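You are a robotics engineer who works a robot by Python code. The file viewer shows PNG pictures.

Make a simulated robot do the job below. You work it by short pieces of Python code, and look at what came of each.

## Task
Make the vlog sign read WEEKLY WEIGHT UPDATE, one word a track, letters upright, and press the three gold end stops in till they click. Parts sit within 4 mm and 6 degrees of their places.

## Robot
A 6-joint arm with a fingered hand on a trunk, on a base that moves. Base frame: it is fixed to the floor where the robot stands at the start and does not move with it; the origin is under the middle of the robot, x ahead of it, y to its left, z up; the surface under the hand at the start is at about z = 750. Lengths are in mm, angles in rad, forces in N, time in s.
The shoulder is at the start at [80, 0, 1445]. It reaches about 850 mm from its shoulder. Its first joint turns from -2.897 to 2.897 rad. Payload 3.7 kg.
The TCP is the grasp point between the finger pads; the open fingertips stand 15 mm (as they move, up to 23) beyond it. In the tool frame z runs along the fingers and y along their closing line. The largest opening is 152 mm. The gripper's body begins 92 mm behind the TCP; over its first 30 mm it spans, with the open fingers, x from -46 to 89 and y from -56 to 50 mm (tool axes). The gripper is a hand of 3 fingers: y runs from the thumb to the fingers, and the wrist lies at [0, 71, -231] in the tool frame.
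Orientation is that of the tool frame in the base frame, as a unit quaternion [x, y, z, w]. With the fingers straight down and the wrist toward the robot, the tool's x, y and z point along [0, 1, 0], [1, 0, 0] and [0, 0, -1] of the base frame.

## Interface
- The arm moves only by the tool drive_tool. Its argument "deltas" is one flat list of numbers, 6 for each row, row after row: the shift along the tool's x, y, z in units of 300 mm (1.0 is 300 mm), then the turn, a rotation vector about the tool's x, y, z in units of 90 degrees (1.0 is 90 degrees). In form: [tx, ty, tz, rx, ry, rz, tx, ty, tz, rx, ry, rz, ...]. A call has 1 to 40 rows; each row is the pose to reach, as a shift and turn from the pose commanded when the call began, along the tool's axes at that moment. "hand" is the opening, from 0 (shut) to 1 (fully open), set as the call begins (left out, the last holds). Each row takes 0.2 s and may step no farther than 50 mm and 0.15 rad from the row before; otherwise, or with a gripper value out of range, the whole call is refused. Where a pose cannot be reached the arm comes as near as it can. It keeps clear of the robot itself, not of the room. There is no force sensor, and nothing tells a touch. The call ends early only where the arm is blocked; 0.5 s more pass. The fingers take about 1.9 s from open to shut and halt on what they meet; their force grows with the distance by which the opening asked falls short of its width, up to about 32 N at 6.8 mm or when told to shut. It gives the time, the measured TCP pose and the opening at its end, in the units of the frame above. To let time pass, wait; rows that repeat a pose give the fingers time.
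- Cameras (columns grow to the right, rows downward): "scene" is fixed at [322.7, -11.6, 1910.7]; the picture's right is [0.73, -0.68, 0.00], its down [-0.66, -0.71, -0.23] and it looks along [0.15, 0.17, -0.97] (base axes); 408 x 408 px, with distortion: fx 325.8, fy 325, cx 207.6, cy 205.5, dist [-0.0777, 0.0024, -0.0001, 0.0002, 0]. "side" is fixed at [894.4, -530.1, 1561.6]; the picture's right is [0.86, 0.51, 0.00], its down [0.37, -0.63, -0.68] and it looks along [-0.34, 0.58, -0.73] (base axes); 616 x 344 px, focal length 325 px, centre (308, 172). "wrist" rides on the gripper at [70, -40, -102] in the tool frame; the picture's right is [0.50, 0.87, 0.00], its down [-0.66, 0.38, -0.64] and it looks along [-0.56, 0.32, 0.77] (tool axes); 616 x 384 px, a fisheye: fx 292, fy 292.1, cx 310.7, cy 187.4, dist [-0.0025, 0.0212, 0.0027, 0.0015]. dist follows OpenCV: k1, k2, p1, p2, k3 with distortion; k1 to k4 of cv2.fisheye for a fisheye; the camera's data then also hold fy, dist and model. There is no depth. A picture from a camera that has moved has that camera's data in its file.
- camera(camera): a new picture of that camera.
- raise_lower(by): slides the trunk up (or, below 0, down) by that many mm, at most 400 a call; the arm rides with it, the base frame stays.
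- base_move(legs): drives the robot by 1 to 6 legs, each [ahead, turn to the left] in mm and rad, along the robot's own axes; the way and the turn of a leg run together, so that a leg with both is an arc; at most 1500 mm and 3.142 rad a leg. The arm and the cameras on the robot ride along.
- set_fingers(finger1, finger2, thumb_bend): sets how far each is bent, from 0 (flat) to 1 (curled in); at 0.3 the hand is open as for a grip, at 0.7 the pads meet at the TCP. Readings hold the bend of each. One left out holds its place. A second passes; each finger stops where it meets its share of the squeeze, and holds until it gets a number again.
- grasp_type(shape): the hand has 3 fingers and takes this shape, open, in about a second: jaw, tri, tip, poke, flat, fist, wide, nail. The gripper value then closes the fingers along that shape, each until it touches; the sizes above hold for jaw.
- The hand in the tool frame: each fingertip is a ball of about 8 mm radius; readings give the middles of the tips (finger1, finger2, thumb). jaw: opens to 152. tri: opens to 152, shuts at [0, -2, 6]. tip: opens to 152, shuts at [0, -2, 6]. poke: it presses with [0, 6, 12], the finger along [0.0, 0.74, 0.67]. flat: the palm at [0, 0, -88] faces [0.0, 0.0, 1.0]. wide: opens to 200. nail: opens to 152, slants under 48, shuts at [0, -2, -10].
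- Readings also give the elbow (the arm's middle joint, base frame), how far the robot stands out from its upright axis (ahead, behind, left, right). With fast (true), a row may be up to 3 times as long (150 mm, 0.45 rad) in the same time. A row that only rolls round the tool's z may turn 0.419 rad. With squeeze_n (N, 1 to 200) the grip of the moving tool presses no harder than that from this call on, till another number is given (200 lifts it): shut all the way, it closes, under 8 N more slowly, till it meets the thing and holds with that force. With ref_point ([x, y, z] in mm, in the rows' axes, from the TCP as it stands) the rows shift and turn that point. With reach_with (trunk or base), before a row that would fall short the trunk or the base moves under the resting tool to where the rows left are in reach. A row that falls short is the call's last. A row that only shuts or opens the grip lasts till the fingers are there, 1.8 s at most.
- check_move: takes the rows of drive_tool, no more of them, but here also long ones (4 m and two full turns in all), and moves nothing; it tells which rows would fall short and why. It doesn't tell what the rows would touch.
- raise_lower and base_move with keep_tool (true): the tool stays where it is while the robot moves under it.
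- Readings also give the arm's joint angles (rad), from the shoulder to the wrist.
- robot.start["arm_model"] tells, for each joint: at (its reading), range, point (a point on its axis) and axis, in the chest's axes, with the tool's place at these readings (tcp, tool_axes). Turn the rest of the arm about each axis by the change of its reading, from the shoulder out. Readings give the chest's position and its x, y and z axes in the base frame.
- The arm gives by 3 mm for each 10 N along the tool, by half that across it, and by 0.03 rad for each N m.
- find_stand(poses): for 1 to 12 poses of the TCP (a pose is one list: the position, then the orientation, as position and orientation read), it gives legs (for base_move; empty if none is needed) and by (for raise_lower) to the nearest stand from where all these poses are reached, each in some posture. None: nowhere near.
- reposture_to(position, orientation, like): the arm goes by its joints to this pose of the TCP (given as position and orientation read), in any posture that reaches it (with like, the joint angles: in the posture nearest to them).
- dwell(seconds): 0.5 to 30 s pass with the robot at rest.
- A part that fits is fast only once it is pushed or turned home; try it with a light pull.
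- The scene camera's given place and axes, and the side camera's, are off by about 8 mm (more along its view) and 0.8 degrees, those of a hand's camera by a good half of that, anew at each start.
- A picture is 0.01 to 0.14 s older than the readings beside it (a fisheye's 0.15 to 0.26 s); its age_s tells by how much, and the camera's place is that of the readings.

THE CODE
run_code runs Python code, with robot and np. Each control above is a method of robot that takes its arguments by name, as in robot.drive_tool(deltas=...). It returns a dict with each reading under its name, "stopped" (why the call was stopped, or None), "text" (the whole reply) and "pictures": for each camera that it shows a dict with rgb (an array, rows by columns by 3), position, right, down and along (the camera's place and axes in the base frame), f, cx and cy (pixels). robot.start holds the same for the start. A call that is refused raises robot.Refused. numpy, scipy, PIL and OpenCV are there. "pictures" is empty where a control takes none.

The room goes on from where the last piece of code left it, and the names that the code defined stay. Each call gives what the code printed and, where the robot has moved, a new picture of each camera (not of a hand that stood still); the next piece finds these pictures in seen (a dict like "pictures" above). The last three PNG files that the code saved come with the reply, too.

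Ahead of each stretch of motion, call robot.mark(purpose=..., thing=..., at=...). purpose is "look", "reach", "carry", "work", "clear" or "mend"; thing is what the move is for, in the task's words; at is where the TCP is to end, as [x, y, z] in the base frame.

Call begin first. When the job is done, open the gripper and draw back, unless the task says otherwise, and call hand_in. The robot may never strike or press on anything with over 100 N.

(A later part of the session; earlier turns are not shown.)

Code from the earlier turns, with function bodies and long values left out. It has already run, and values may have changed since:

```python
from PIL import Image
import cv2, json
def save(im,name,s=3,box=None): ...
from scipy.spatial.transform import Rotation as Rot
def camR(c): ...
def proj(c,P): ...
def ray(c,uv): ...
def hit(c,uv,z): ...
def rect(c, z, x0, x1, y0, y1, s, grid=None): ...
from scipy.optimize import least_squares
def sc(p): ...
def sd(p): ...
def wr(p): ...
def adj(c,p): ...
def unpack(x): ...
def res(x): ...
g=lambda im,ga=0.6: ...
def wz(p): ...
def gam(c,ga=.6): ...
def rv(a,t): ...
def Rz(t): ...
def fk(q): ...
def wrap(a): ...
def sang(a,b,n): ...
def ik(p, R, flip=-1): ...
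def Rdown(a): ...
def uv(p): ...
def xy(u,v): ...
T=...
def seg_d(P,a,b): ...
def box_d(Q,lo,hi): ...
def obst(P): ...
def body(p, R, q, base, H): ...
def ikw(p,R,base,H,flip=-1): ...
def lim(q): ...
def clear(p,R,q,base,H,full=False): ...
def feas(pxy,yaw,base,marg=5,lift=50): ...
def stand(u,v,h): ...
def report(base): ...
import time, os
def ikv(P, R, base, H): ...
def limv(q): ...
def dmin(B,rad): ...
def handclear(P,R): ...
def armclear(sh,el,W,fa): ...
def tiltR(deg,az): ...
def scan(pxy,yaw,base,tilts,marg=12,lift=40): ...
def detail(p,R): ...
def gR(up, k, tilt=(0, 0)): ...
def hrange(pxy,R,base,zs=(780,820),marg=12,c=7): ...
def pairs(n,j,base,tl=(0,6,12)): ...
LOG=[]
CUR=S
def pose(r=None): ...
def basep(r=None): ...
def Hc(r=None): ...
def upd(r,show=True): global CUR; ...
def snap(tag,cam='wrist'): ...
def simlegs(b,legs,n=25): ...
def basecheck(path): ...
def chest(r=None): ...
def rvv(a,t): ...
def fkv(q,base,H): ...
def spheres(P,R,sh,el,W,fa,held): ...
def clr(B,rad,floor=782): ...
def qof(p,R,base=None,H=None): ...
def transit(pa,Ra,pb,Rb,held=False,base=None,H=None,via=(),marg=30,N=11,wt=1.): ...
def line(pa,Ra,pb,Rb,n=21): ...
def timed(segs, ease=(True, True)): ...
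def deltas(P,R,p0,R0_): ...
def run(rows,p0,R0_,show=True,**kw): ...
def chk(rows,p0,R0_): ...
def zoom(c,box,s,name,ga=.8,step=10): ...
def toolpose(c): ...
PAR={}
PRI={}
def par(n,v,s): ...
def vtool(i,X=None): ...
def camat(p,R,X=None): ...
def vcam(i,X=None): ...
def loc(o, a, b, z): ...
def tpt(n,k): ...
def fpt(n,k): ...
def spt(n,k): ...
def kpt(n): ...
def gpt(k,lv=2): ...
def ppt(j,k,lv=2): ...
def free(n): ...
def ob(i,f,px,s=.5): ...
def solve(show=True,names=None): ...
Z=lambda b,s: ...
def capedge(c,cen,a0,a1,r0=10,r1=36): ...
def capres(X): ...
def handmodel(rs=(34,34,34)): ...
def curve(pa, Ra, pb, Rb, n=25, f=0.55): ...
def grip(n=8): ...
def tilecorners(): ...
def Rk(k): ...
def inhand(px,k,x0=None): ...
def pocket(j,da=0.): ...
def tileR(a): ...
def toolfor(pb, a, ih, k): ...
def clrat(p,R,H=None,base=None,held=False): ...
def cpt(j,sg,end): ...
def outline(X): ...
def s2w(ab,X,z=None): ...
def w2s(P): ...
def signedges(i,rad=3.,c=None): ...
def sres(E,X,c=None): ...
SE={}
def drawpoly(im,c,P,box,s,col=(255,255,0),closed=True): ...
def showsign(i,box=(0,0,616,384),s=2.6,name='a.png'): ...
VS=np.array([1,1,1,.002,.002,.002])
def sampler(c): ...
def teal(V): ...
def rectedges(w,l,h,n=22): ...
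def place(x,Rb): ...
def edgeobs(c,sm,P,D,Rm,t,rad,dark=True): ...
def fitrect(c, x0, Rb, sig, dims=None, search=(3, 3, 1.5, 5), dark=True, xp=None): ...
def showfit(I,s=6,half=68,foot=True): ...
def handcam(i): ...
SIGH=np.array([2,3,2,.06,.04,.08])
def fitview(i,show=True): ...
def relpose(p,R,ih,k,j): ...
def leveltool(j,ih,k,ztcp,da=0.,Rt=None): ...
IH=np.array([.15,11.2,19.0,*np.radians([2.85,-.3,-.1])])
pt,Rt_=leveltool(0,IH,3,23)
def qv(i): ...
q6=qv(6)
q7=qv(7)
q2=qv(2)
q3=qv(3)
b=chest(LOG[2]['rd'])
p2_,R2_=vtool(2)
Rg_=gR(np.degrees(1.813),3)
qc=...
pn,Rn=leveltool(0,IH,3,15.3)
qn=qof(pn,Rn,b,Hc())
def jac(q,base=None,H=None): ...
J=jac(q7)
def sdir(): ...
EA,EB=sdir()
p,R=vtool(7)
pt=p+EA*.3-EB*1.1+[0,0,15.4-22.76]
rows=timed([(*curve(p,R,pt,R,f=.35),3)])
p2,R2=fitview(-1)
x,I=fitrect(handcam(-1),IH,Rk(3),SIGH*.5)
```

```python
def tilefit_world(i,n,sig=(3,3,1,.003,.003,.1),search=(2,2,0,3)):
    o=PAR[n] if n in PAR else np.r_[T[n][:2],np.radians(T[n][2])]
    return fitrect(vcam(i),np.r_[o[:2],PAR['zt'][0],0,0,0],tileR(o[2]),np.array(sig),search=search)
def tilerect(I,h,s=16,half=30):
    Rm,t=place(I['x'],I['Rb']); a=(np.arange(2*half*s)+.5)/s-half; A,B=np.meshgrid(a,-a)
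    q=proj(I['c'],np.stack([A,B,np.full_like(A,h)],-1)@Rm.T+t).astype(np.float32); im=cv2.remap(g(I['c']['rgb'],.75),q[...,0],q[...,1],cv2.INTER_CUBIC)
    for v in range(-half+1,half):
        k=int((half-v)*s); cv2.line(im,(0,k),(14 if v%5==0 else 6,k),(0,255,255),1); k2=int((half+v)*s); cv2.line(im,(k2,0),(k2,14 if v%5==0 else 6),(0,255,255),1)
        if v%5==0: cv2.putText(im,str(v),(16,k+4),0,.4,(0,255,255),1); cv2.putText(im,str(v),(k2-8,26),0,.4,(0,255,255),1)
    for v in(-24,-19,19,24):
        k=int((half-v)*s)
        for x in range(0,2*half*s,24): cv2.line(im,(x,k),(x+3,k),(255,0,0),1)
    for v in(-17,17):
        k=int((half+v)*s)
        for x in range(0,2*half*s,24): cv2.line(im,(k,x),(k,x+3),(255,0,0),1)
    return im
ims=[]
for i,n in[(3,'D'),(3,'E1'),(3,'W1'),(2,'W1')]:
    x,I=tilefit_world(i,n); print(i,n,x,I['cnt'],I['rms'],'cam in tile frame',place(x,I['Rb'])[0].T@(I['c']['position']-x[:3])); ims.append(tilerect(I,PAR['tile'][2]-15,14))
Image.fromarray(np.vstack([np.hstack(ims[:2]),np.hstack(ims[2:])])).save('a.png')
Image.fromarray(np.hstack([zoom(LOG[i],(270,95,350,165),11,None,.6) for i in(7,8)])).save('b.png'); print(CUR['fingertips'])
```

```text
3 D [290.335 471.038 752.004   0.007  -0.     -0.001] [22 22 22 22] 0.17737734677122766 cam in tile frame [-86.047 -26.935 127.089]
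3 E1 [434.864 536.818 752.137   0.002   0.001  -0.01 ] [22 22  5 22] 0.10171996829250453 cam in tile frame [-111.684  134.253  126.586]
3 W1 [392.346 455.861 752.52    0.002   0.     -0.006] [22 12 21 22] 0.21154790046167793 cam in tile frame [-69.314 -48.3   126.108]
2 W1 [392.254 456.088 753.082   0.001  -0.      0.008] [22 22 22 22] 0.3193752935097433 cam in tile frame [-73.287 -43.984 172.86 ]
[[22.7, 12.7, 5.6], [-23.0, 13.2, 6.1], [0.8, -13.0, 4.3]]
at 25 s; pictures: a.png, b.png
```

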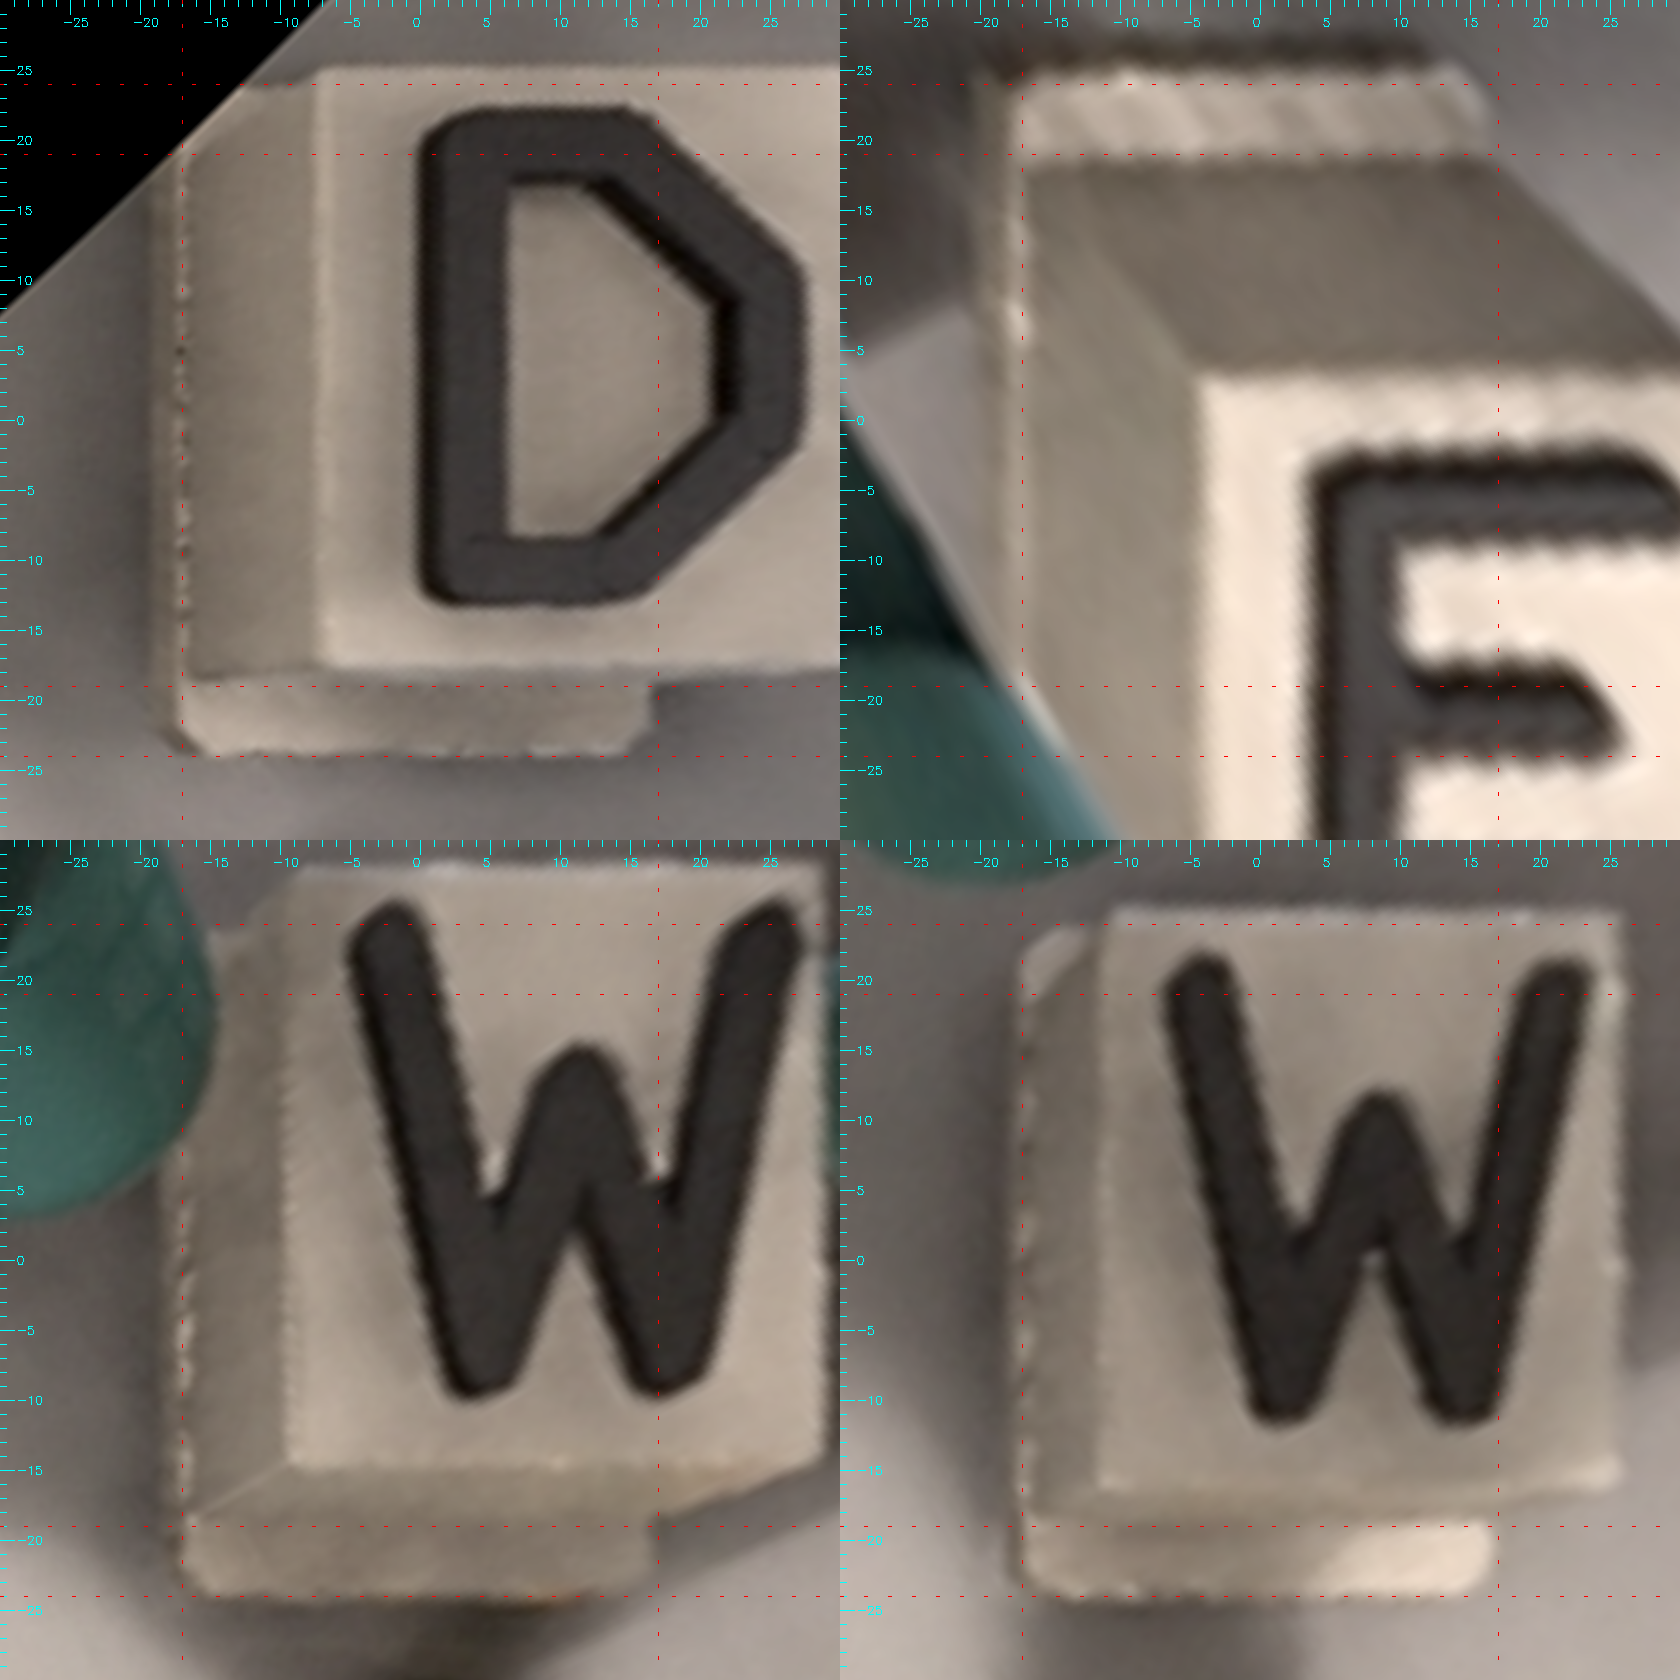

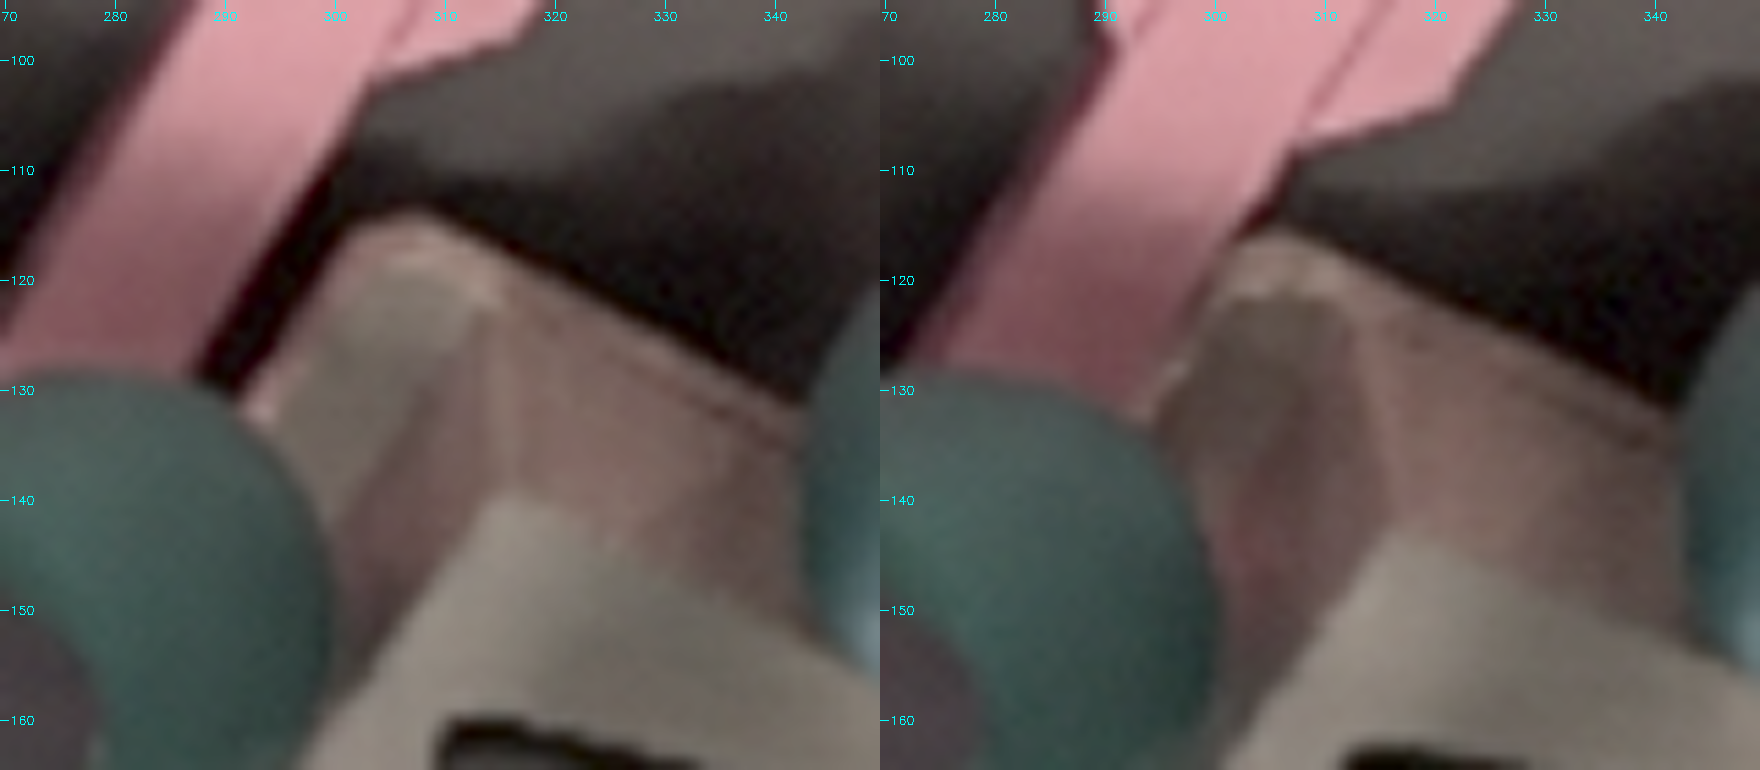

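```python
PAR['tile']=np.array([33.9,37.9,18.8,48,3.8]); PRI['tile']=(PAR['tile'].copy(),np.array([.15,.15,.4,.1,.4]))
z=Z((270,95),11)
for i,qs in[(7,[z(250,380),z(300,303),z(345,235)])]:
    c=vcam(i)
    for h in(3,4,5): print(h,(w2s(hit(c,qs,pocket(0)[2]+h))-w2s(pocket(0))).T)
    print('rim',(w2s(hit(c,[z(205,345),z(300,210),z(350,130)],pocket(0)[2]))-w2s(pocket(0))).T, 'cam',w2s(c['position'])-w2s(pocket(0)))
ims=[]
for i in(7,8):
    x,I=fitrect(handcam(i),IH+[0,0,.6,0,0,0],Rk(3),SIGH*1.5); print(x[:3],np.degrees(x[3:]),I['sd']); relpose(*vtool(i),x,3,0)
    box=np.array([270,100,390,220]); im=zoom(I['c'],box,7,None,.6); Rm,t=place(x,Rk(3))
    for h,col in[(0,(0,255,255)),(3.8,(0,255,0))]: drawpoly(im,I['c'],rectedges(34,48,h)[2]@Rm.T+t,box,7,col)
    drawpoly(im,I['c'],I['C']@Rm.T+t,box,7); ims.append(im)
Image.fromarray(np.hstack(ims)).save('a.png')
```

```text
3 [[ -6.621 -11.147 -15.067]
 [-22.816 -22.773 -22.715]]
4 [[ -7.128 -11.619 -15.507]
 [-23.036 -22.993 -22.935]]
5 [[ -7.636 -12.09  -15.948]
 [-23.255 -23.213 -23.155]]
rim [[ -5.684 -13.831 -18.358]
 [-24.814 -24.398 -24.42 ]] cam [-70.852 -50.596]
[-0.241 11.411 20.054] [ 2.754 -0.48  -0.088] [0.45  0.325 0.45  0.008 0.012 0.006]
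part vs pocket: along -0.15 across 1.79 above rim 2.79 yaw -0.05 tilt 2.3; TCP above rim 22.76
[ 0.324  9.93  18.977] [ 8.284  0.243 -0.726] [0.44  0.342 0.513 0.007 0.01  0.006]
part vs pocket: along -0.35 across -1.51 above rim -2.07 yaw 0.67 tilt 7.9; TCP above rim 16.84
at 25 s; pictures: a.png
```

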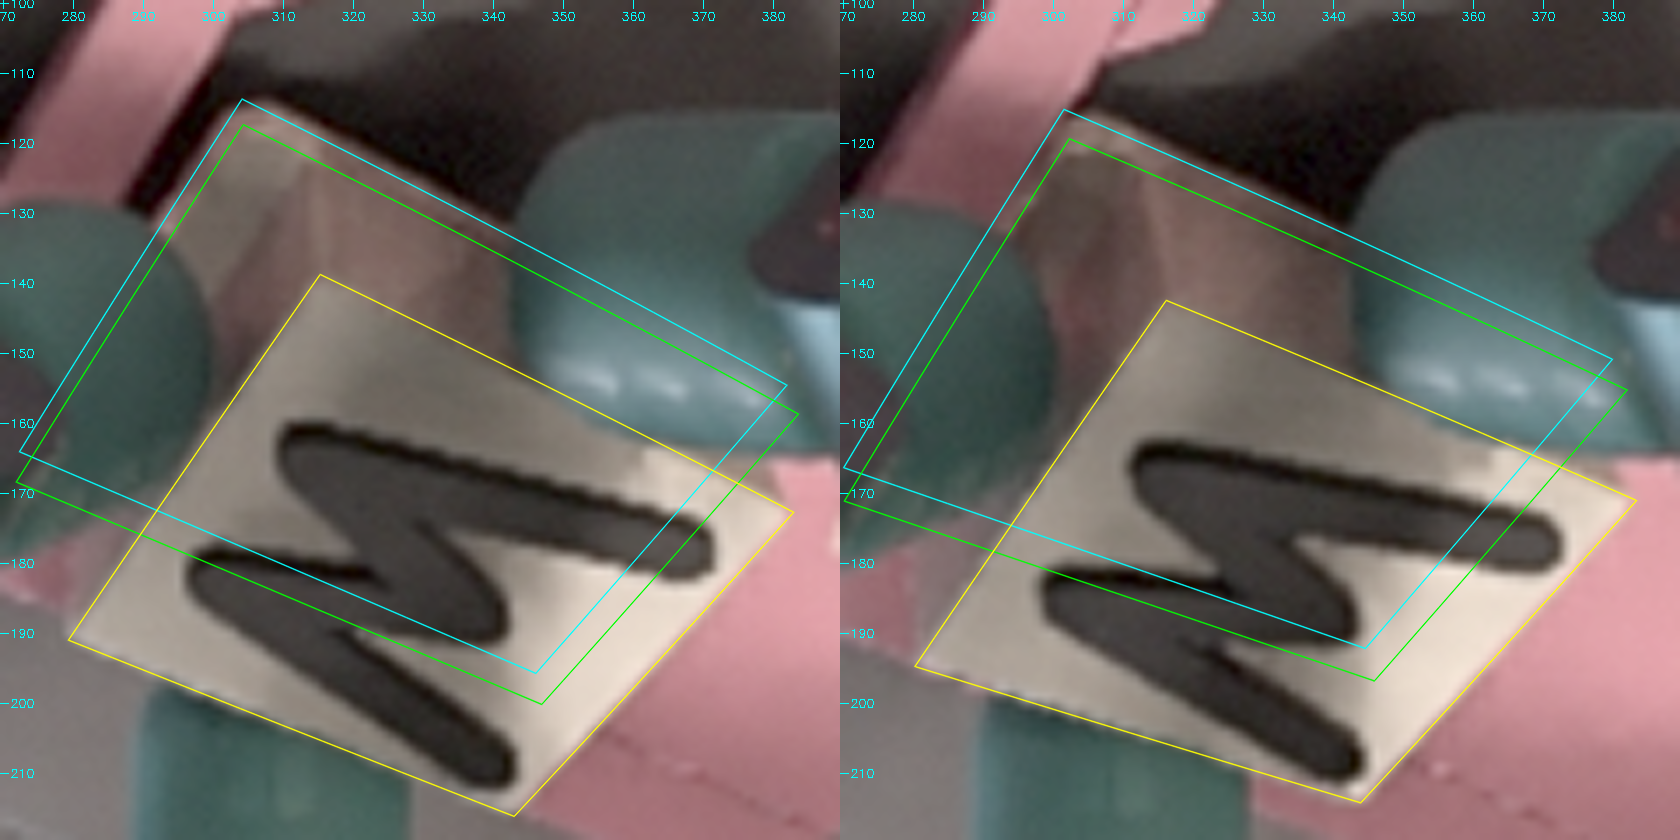

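```python
p,R=vtool(8); ref=p+R@np.array([0,13,6.])
pa=p+EB*2.0
Rr=rv(R[:,0],np.radians(-4.5)); pb=ref+EB*1.2+Rr@(p-ref)+[0,0,.3]; Rb=Rr@R
IH=np.array([.2,10.0,18.9,*np.radians([8.1,0,-.7])]); relpose(pa,R,IH,3,0); relpose(pb,Rb,IH,3,0)
print([(pb+Rb@np.array(t))[2]-8-pocket(0)[2] for t in CUR['fingertips']])
P=np.array([p+EB*1.2,pa,pa,(pa+pb)/2,pb]); RR=np.array([R,R,R,rv(R[:,0],np.radians(-2.25))@R,Rb])
r=run((P,RR),p,R); snap('W1in2'); p2,R2=fitview(-1); print('err',p2-pb,np.degrees(Rot.from_matrix(R2@Rb.T).as_rotvec()))
x,I=fitrect(handcam(-1),IH,Rk(3),SIGH*1.5); print(x[:3],np.degrees(x[3:])); relpose(p2,R2,x,3,0)
showsign(len(LOG)-1,(180,20,460,230),5)
```

```text
part vs pocket: along -0.22 across 0.56 above rim -1.99 yaw 0.63 tilt 7.7; TCP above rim 16.84
part vs pocket: along -0.22 across 0.78 above rim -1.88 yaw 0.61 tilt 3.2; TCP above rim 16.10
[np.float64(3.6550981424063593), np.float64(3.0957096515453486), np.float64(2.7116501709416525)]
t 26.3 stop None p [645.2 536.9 788.6] yaw 190.87 tilt 4.77 grip 28.2 H 1320.8 q [-0.431  0.784  0.     0.609 -0.405 -0.892 -2.419]
view 9 252 pts rms 0.21 corr [ 0.774  0.037 -0.701  0.002 -0.003  0.004] sd [0.039 0.106 0.075]
err [ 0.637 -0.636 -1.277] [-0.047 -0.391  0.018]
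[-0.299 10.657 19.607] [ 6.943 -0.984  0.14 ]
part vs pocket: along -0.51 across 0.87 above rim -3.89 yaw -0.26 tilt 2.5; TCP above rim 14.82
at 26 s; pictures: scene, wrist, side, a.png
```

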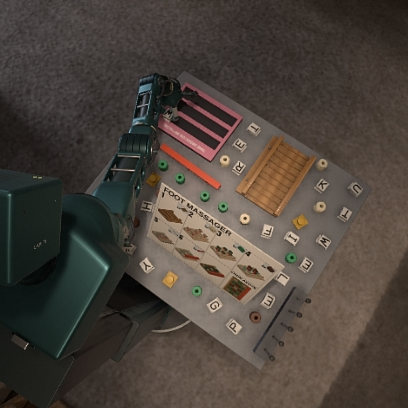

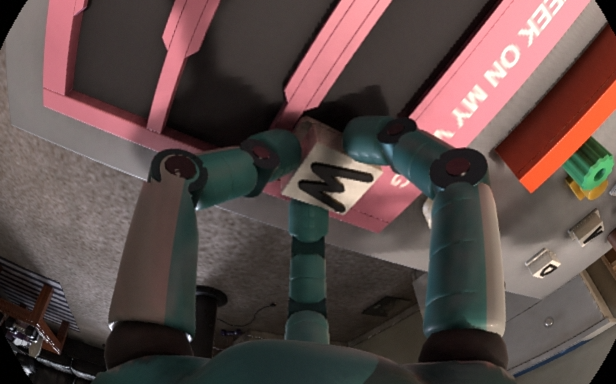

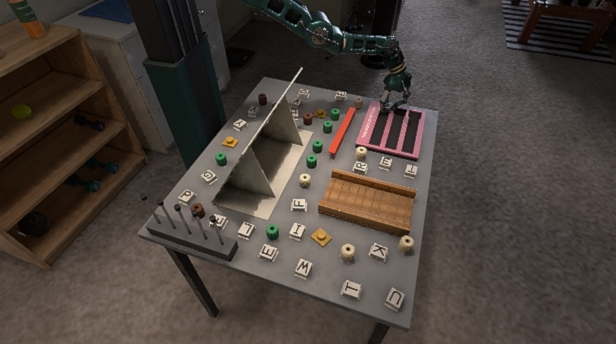

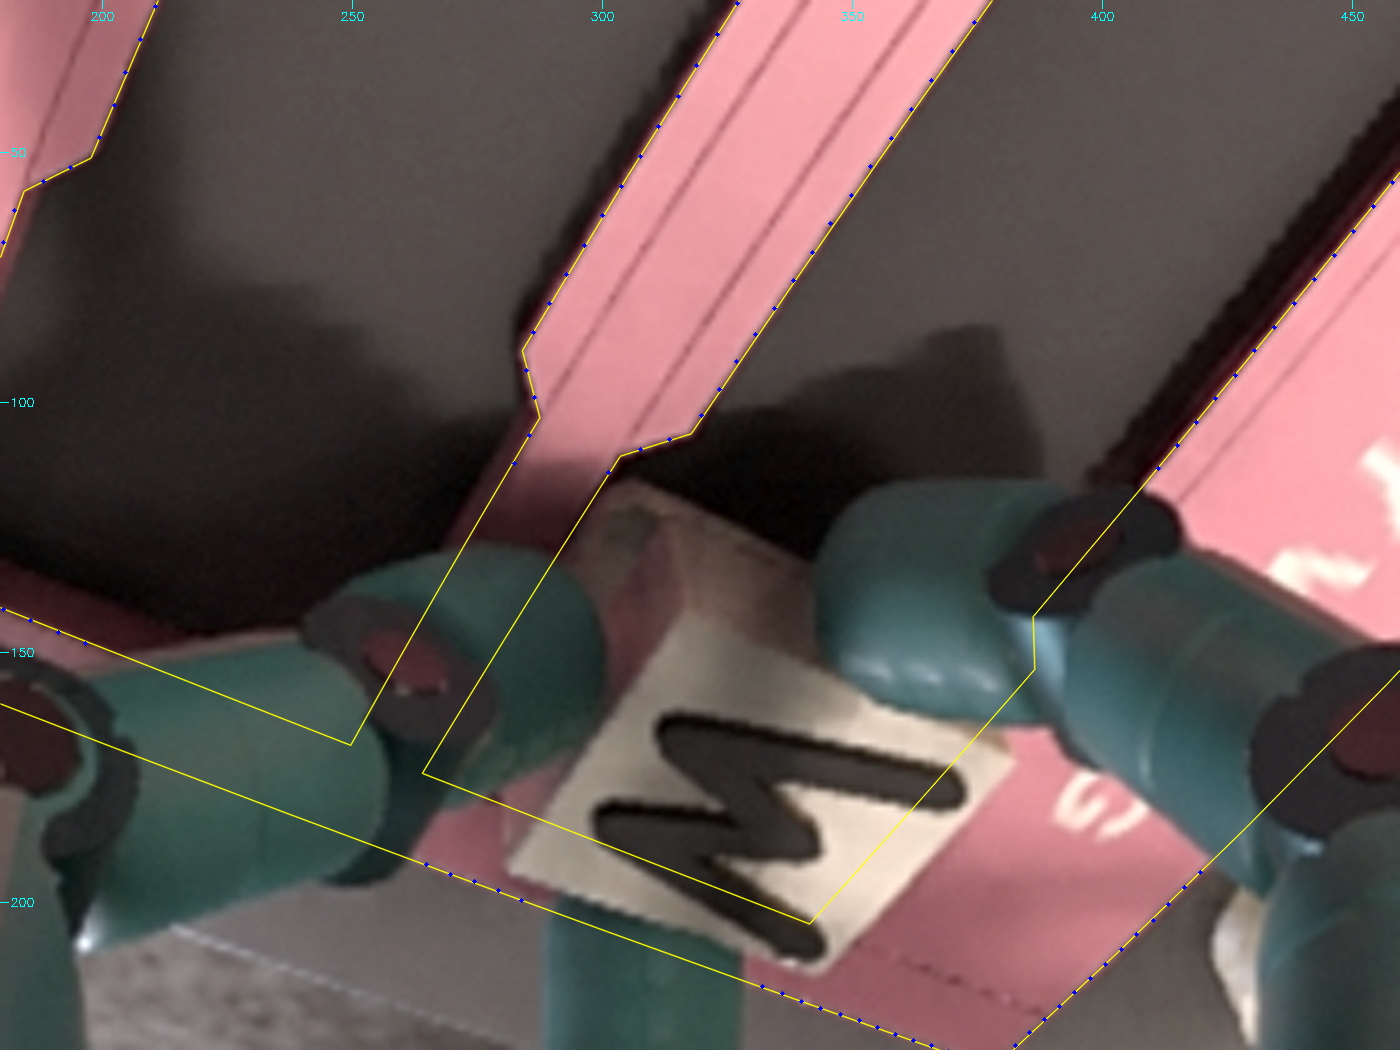

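```python
p,R=vtool(9); Rl=gR(np.degrees(PAR['sign'][2]),3); pl=pocket(0)-EB*9.5+[0,0,15.8]
robot.mark(purpose='work',thing='letter W',at=[float(x) for x in pl-EA*47])
r=run((np.array([pl+[0,0,.3],pl]),np.array([Rl,Rl])),p,R,hand=47/152); snap('W1rel'); p2,R2=fitview(-1); print('err',p2-pl,np.degrees(Rot.from_matrix(R2@Rl.T).as_rotvec()),r['fingertips'])
x,I=fitrect(vcam(-1),np.r_[pocket(0)-[0,0,8],0,0,0],tileR(PAR['sign'][2]),np.array([3,3,2,.05,.05,.05])); print(w2s(x[:3])-w2s(pocket(0)),x[2]-pocket(0)[2],np.degrees(x[3:]),I['cnt'],p2[2]-pocket(0)[2])
Image.fromarray(showfit(I,8,80)).save('a.png')
print(clrat(pl-EA*47,Rl))
```

```text
t 27.2 stop None p [642.2 538.4 787.5] yaw 190.80 tilt 0.26 grip 37.3 H 1320.9 q [-0.45   0.681  0.     0.799 -0.45  -0.92  -2.4  ]
view 10 249 pts rms 0.18 corr [-0.197 -0.902 -0.411  0.002 -0.003  0.002] sd [0.04  0.106 0.078]
err [-0.81  -0.168 -0.339] [ 0.03   0.095 -0.133] [[27.4, 16.2, 6.0], [-26.5, 14.8, 5.8], [0.8, -19.6, 5.2]]
[-1.631 -0.493] -2.17763552727763 [-0.139 -5.667  1.417] [19 10  9 15] 15.460963537806947
('hand 75 arm 1', array([-0.37 ,  0.565,  0.   ,  1.013, -0.37 , -0.973, -2.544]))
at 27 s; pictures: scene, wrist, side, a.png
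```

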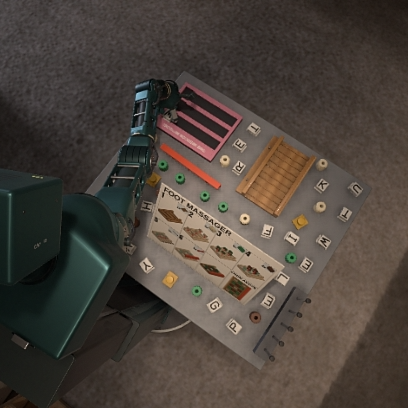

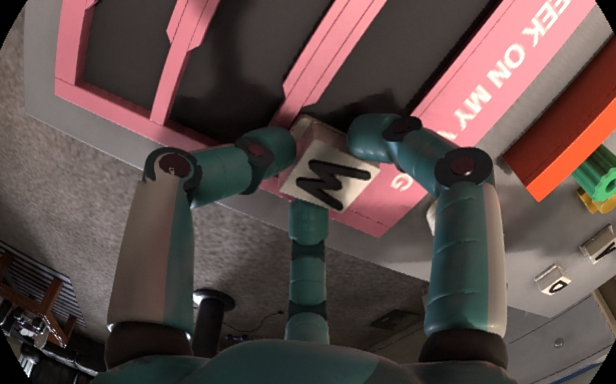

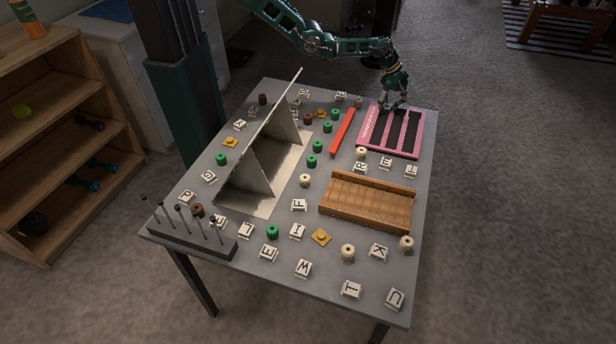

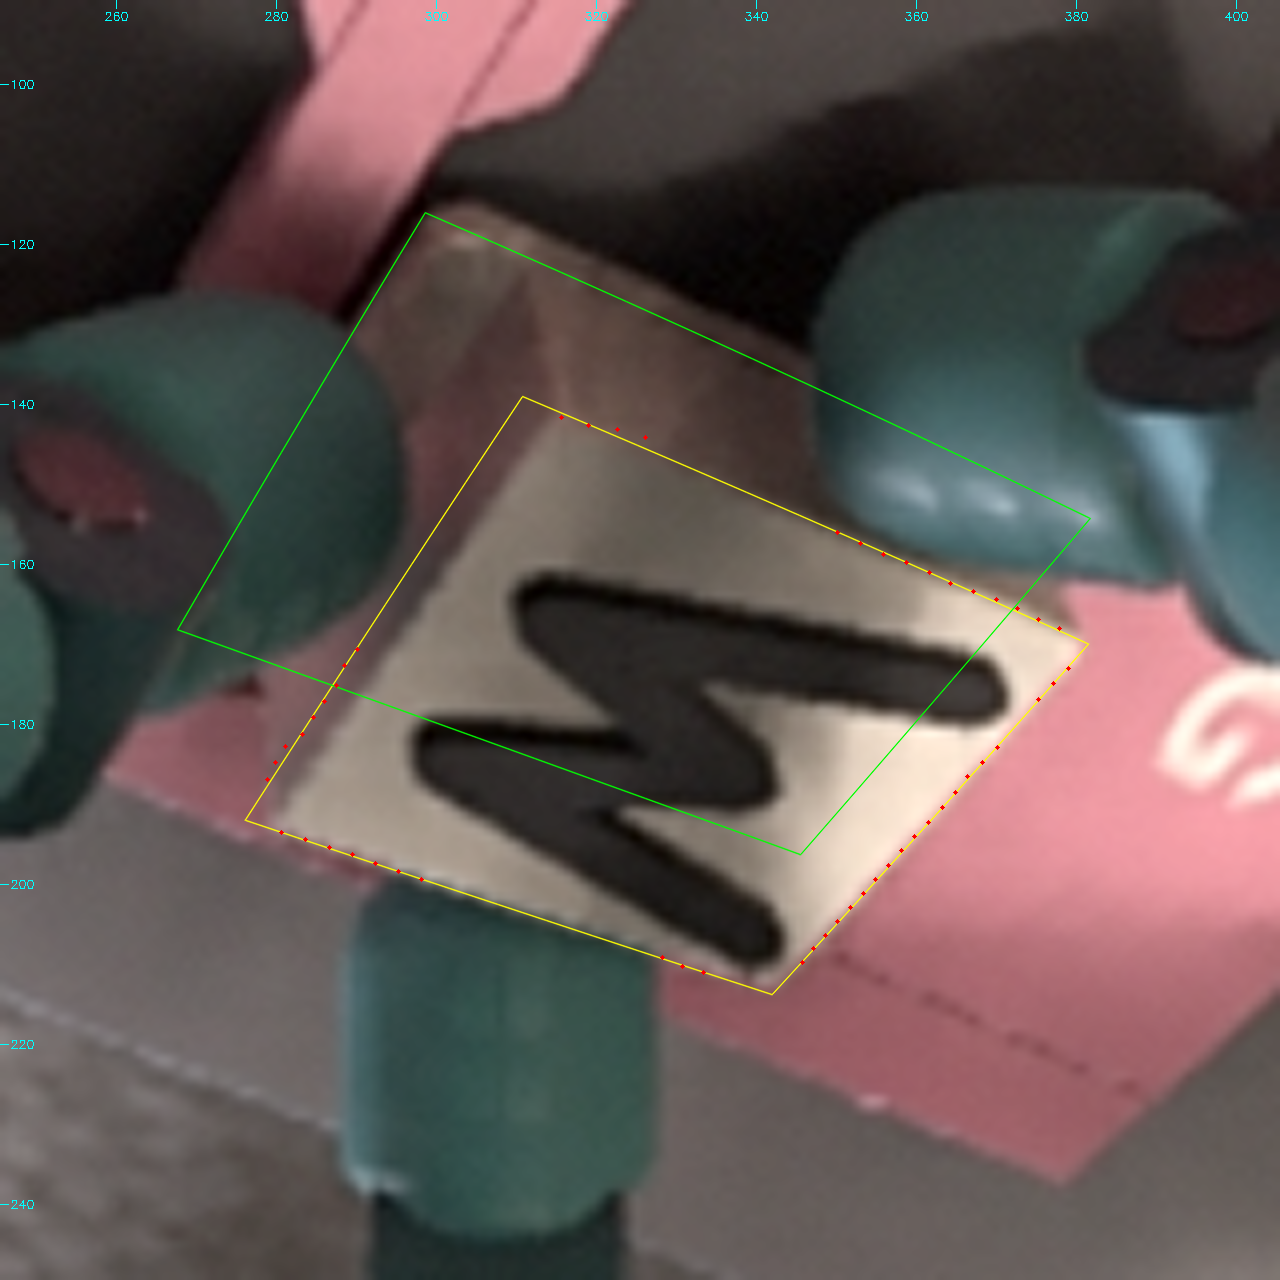

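```python
r=robot.camera(camera='wrist'); print(r['text'])
snap('W1rel2'); p2,R2=fitview(-1)
x,I=fitrect(handcam(-1),np.array([-.3,10,19.6,.13,0,0]),Rk(3),SIGH*1.5,search=(3,3,2,3)); print(x[:3],np.degrees(x[3:]),I['cnt']); relpose(p2,R2,x,3,0)
Image.fromarray(np.hstack([showfit(I,6,70),zoom(LOG[9],(259,95,399,235),6,None)])).save('a.png')
Image.fromarray(np.hstack([zoom(LOG[i],(255,95,345,205),9,None,.55) for i in(9,11)])).save('b.png')
```

```text
taken
view 11 251 pts rms 0.19 corr [-0.112 -0.919 -0.594  0.001 -0.002  0.003] sd [0.04  0.106 0.077]
[-0.828  9.986 21.31 ] [ 5.837 -1.193 -0.012] [21  6 22 12]
part vs pocket: along 0.81 across 1.28 above rim -6.01 yaw -0.17 tilt 5.8; TCP above rim 15.28
at 27 s; pictures: a.png, b.png
```

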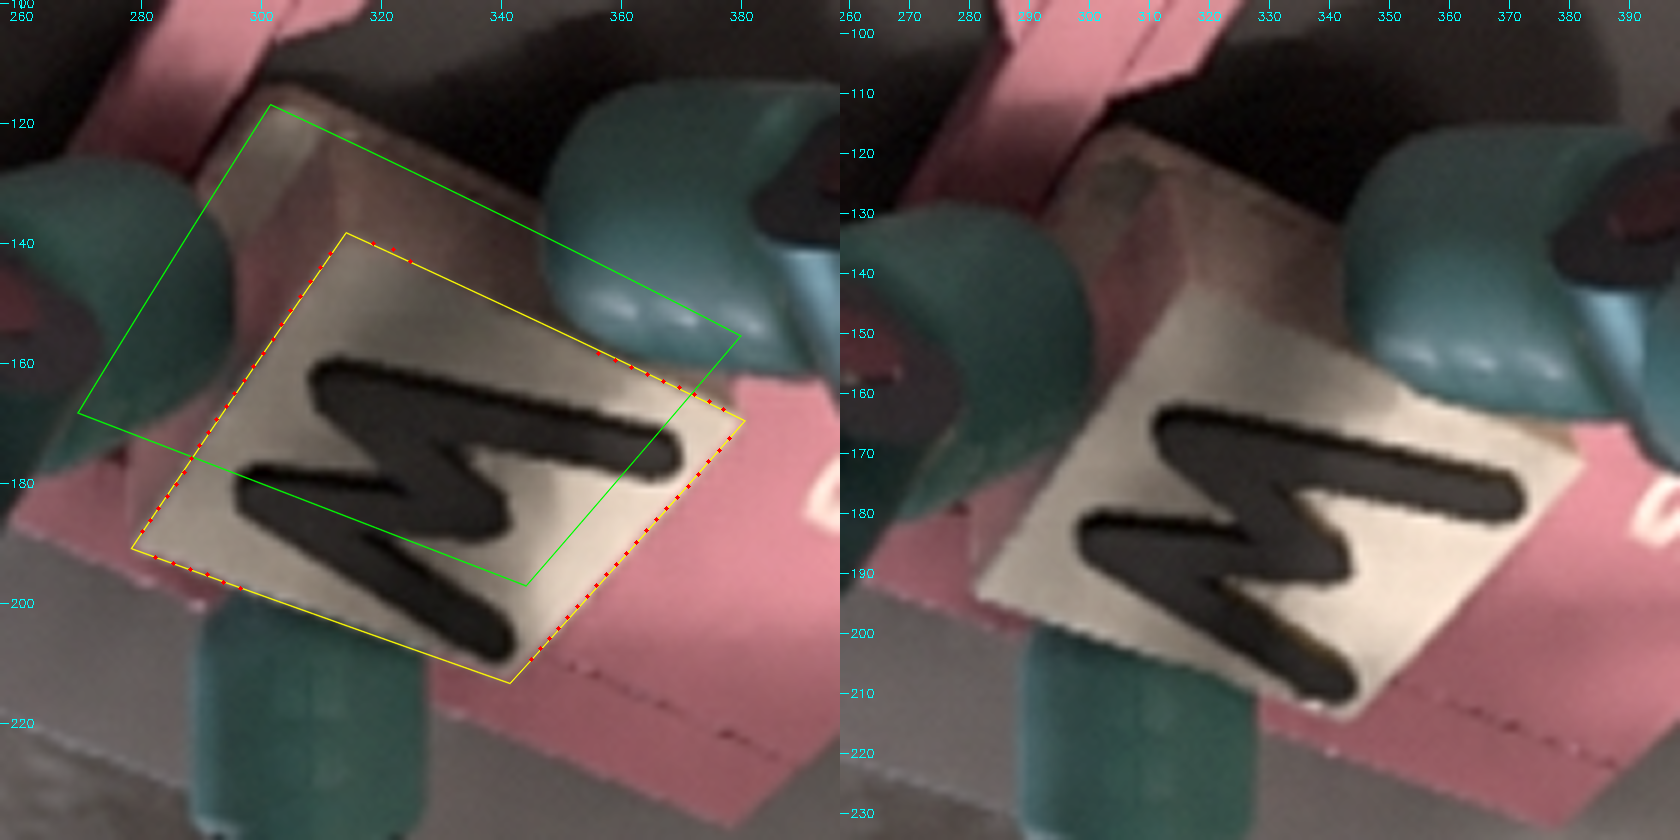

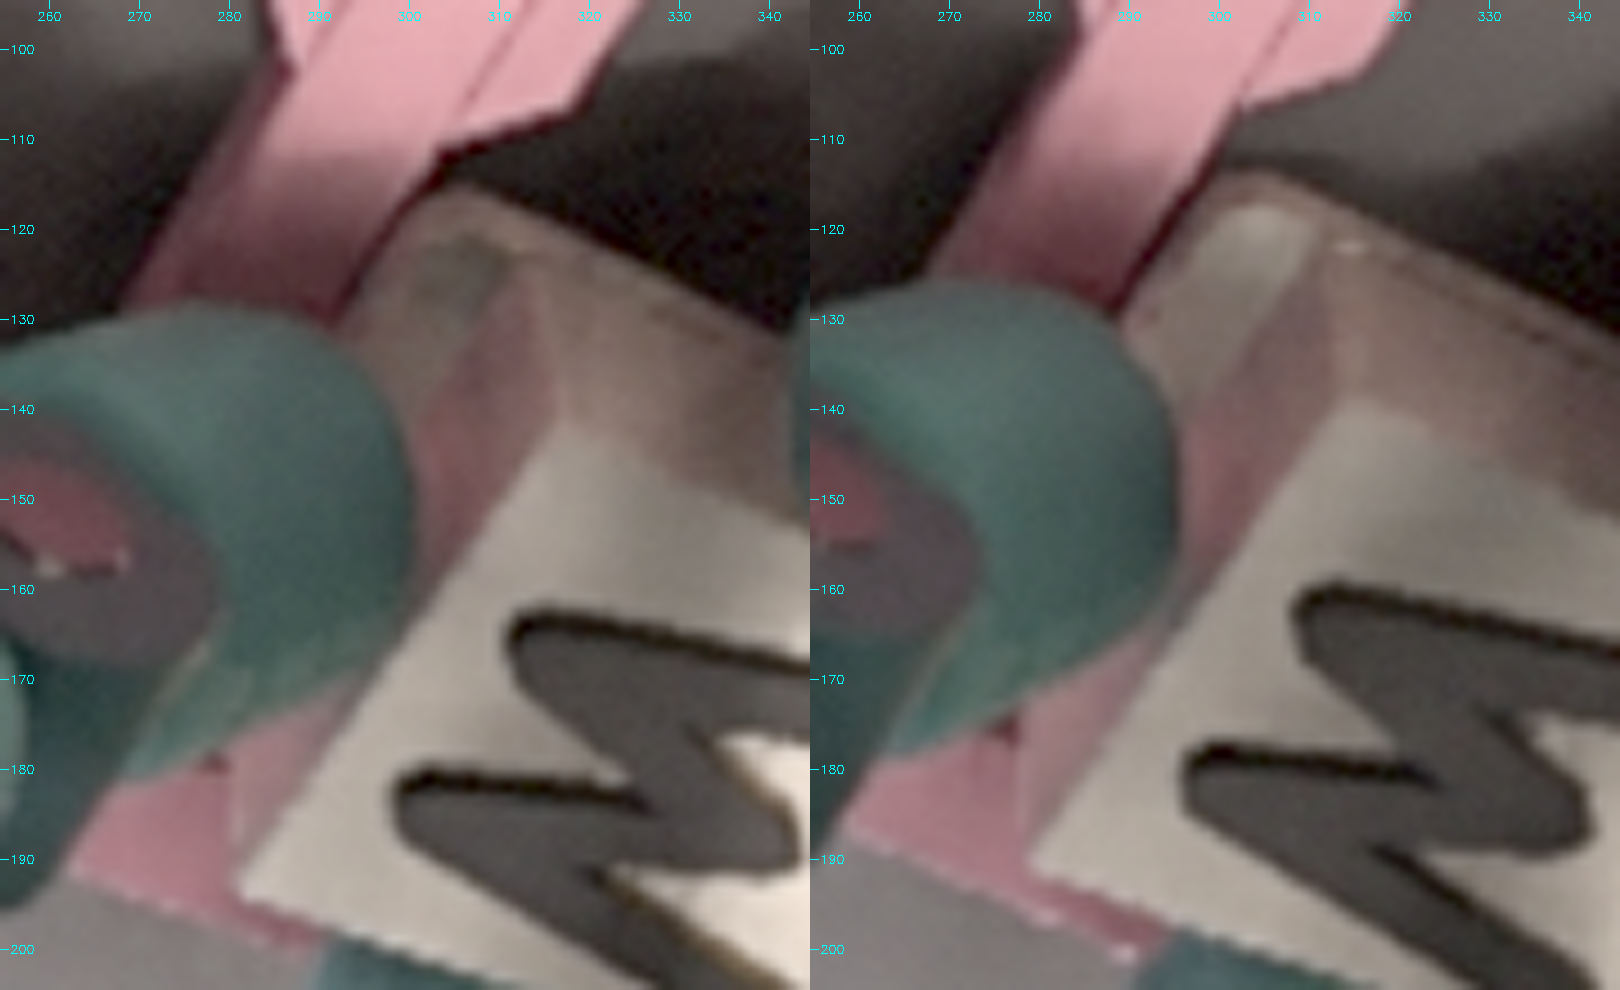

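```python
time.sleep(1.5)
snap('W1rel3'); p2,R2=fitview(-1)
for x0 in([-.8,10,21.3,.1,0,0],[-.8,10,23,0,0,0]):
    x,I=fitrect(handcam(-1),np.array(x0),Rk(3),SIGH*1.5,search=(3,3,2,3)); print(x[:3],np.degrees(x[3:]),I['cnt'],I['rms']); relpose(p2,R2,x,3,0)
Image.fromarray(np.hstack([showfit(I,6,70),zoom(LOG[11],(259,95,399,235),6,None)])).save('a.png')
print([ (c['tag'],c['age_s']) for c in LOG[-4:]], np.abs(LOG[-1]['rgb'].astype(int)-LOG[-2]['rgb']).mean())
```

```text
view 12 252 pts rms 0.18 corr [-0.12  -0.941 -0.618  0.002 -0.002  0.003] sd [0.04  0.105 0.077]
[-0.855 10.021 21.356] [ 5.79  -1.204 -0.024] [21  6 22 12] 0.18854940537560216
part vs pocket: along 0.84 across 1.32 above rim -6.08 yaw -0.17 tilt 5.8; TCP above rim 15.26
[-0.926 10.074 21.429] [ 5.724 -1.283 -0.019] [22  6 22 12] 0.18764264709833486
part vs pocket: along 0.91 across 1.37 above rim -6.15 yaw -0.18 tilt 5.8; TCP above rim 15.26
[('W1in2', 0.189), ('W1rel', 0.208), ('W1rel2', 0.205), ('W1rel3', 0.205)] 7.703381470959596
at 27 s; pictures: a.png
```

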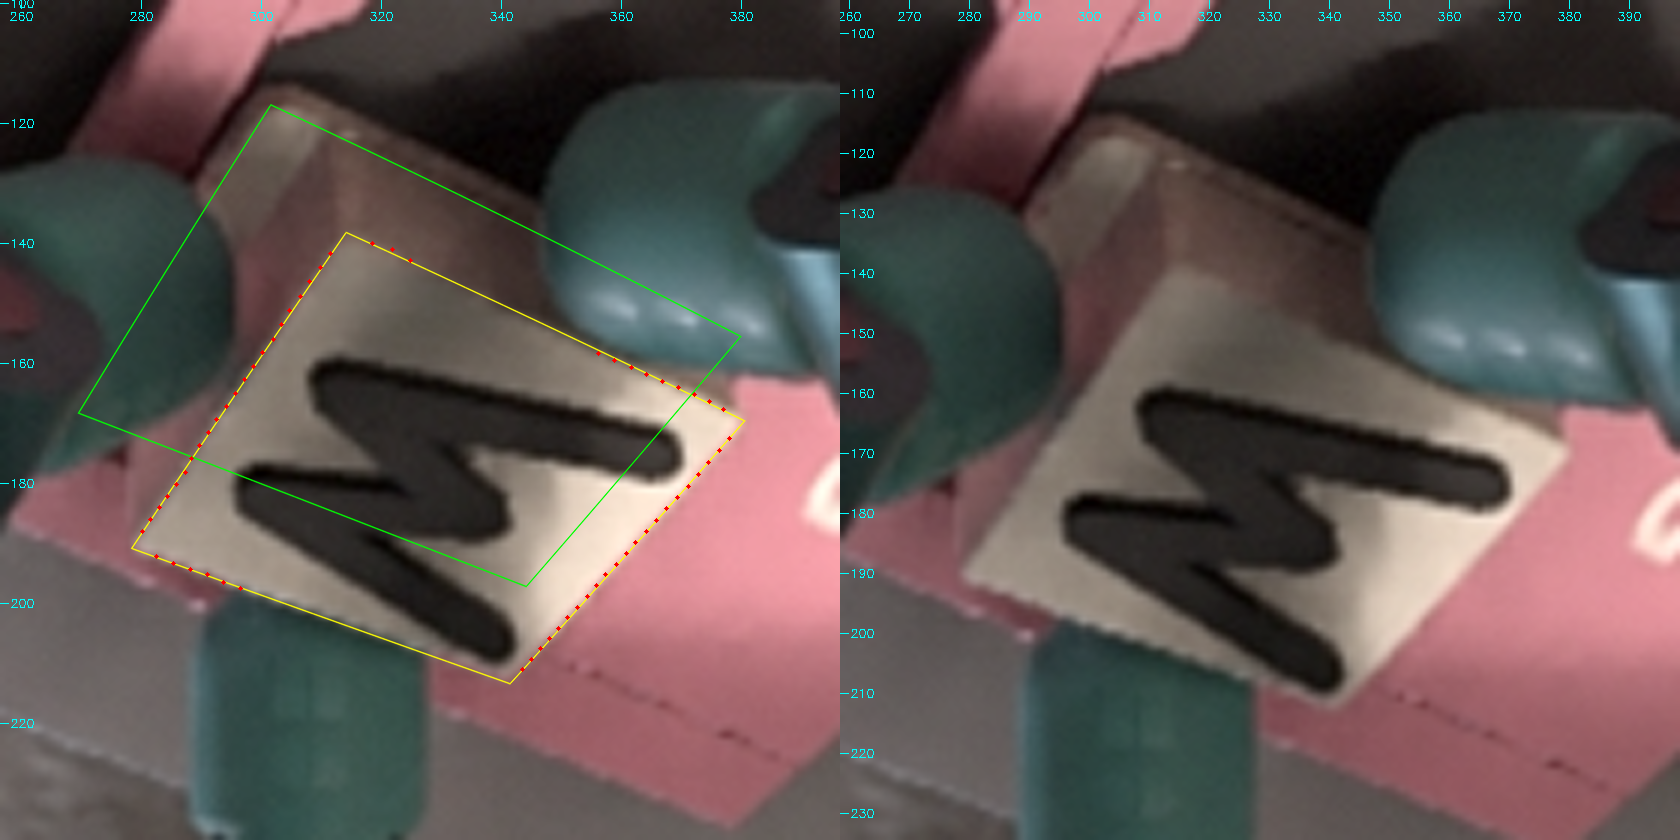

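```python
r=upd(robot.dwell(seconds=.5)); print(r['fingertips'],r['bend'])
snap('W1rel4'); p2,R2=fitview(-1)
for x0 in([-.8,10,21.3,.1,0,0],[-.8,10,23,0,0,0]):
    x,I=fitrect(handcam(-1),np.array(x0),Rk(3),SIGH*1.5,search=(3,3,2,3)); print(x[:3],np.degrees(x[3:]),I['cnt'],I['rms']); relpose(p2,R2,x,3,0)
Image.fromarray(np.hstack([showfit(I,6,70),zoom(LOG[11],(259,95,399,235),6,None)])).save('a.png')
```

```text
t 27.8 stop None p [642.  538.6 788. ] yaw 190.80 tilt 0.26 grip 49.7 H 1320.9 q [-0.45   0.681  0.     0.798 -0.45  -0.92  -2.4  ]
[[27.9, 16.1, 5.3], [-32.7, 18.9, 5.6], [-0.6, -31.0, 6.1]] [0.58, 0.55, 0.58]
view 13 270 pts rms 0.19 corr [ 0.378 -1.051 -0.926  0.001 -0.001  0.003] sd [0.039 0.099 0.074]
[ 0.033  9.93  23.152] [ 0.572 -0.13  -0.347] [22 15 22 14] 0.13103898966108476
part vs pocket: along -0.03 across 0.96 above rim -7.76 yaw 0.23 tilt 0.4; TCP above rim 15.36
[-0.033  9.984 23.222] [ 0.492 -0.208 -0.337] [22 15 22 14] 0.12867655798130576
part vs pocket: along 0.04 across 1.01 above rim -7.83 yaw 0.22 tilt 0.4; TCP above rim 15.36
at 28 s; pictures: scene, wrist, side, a.png
```

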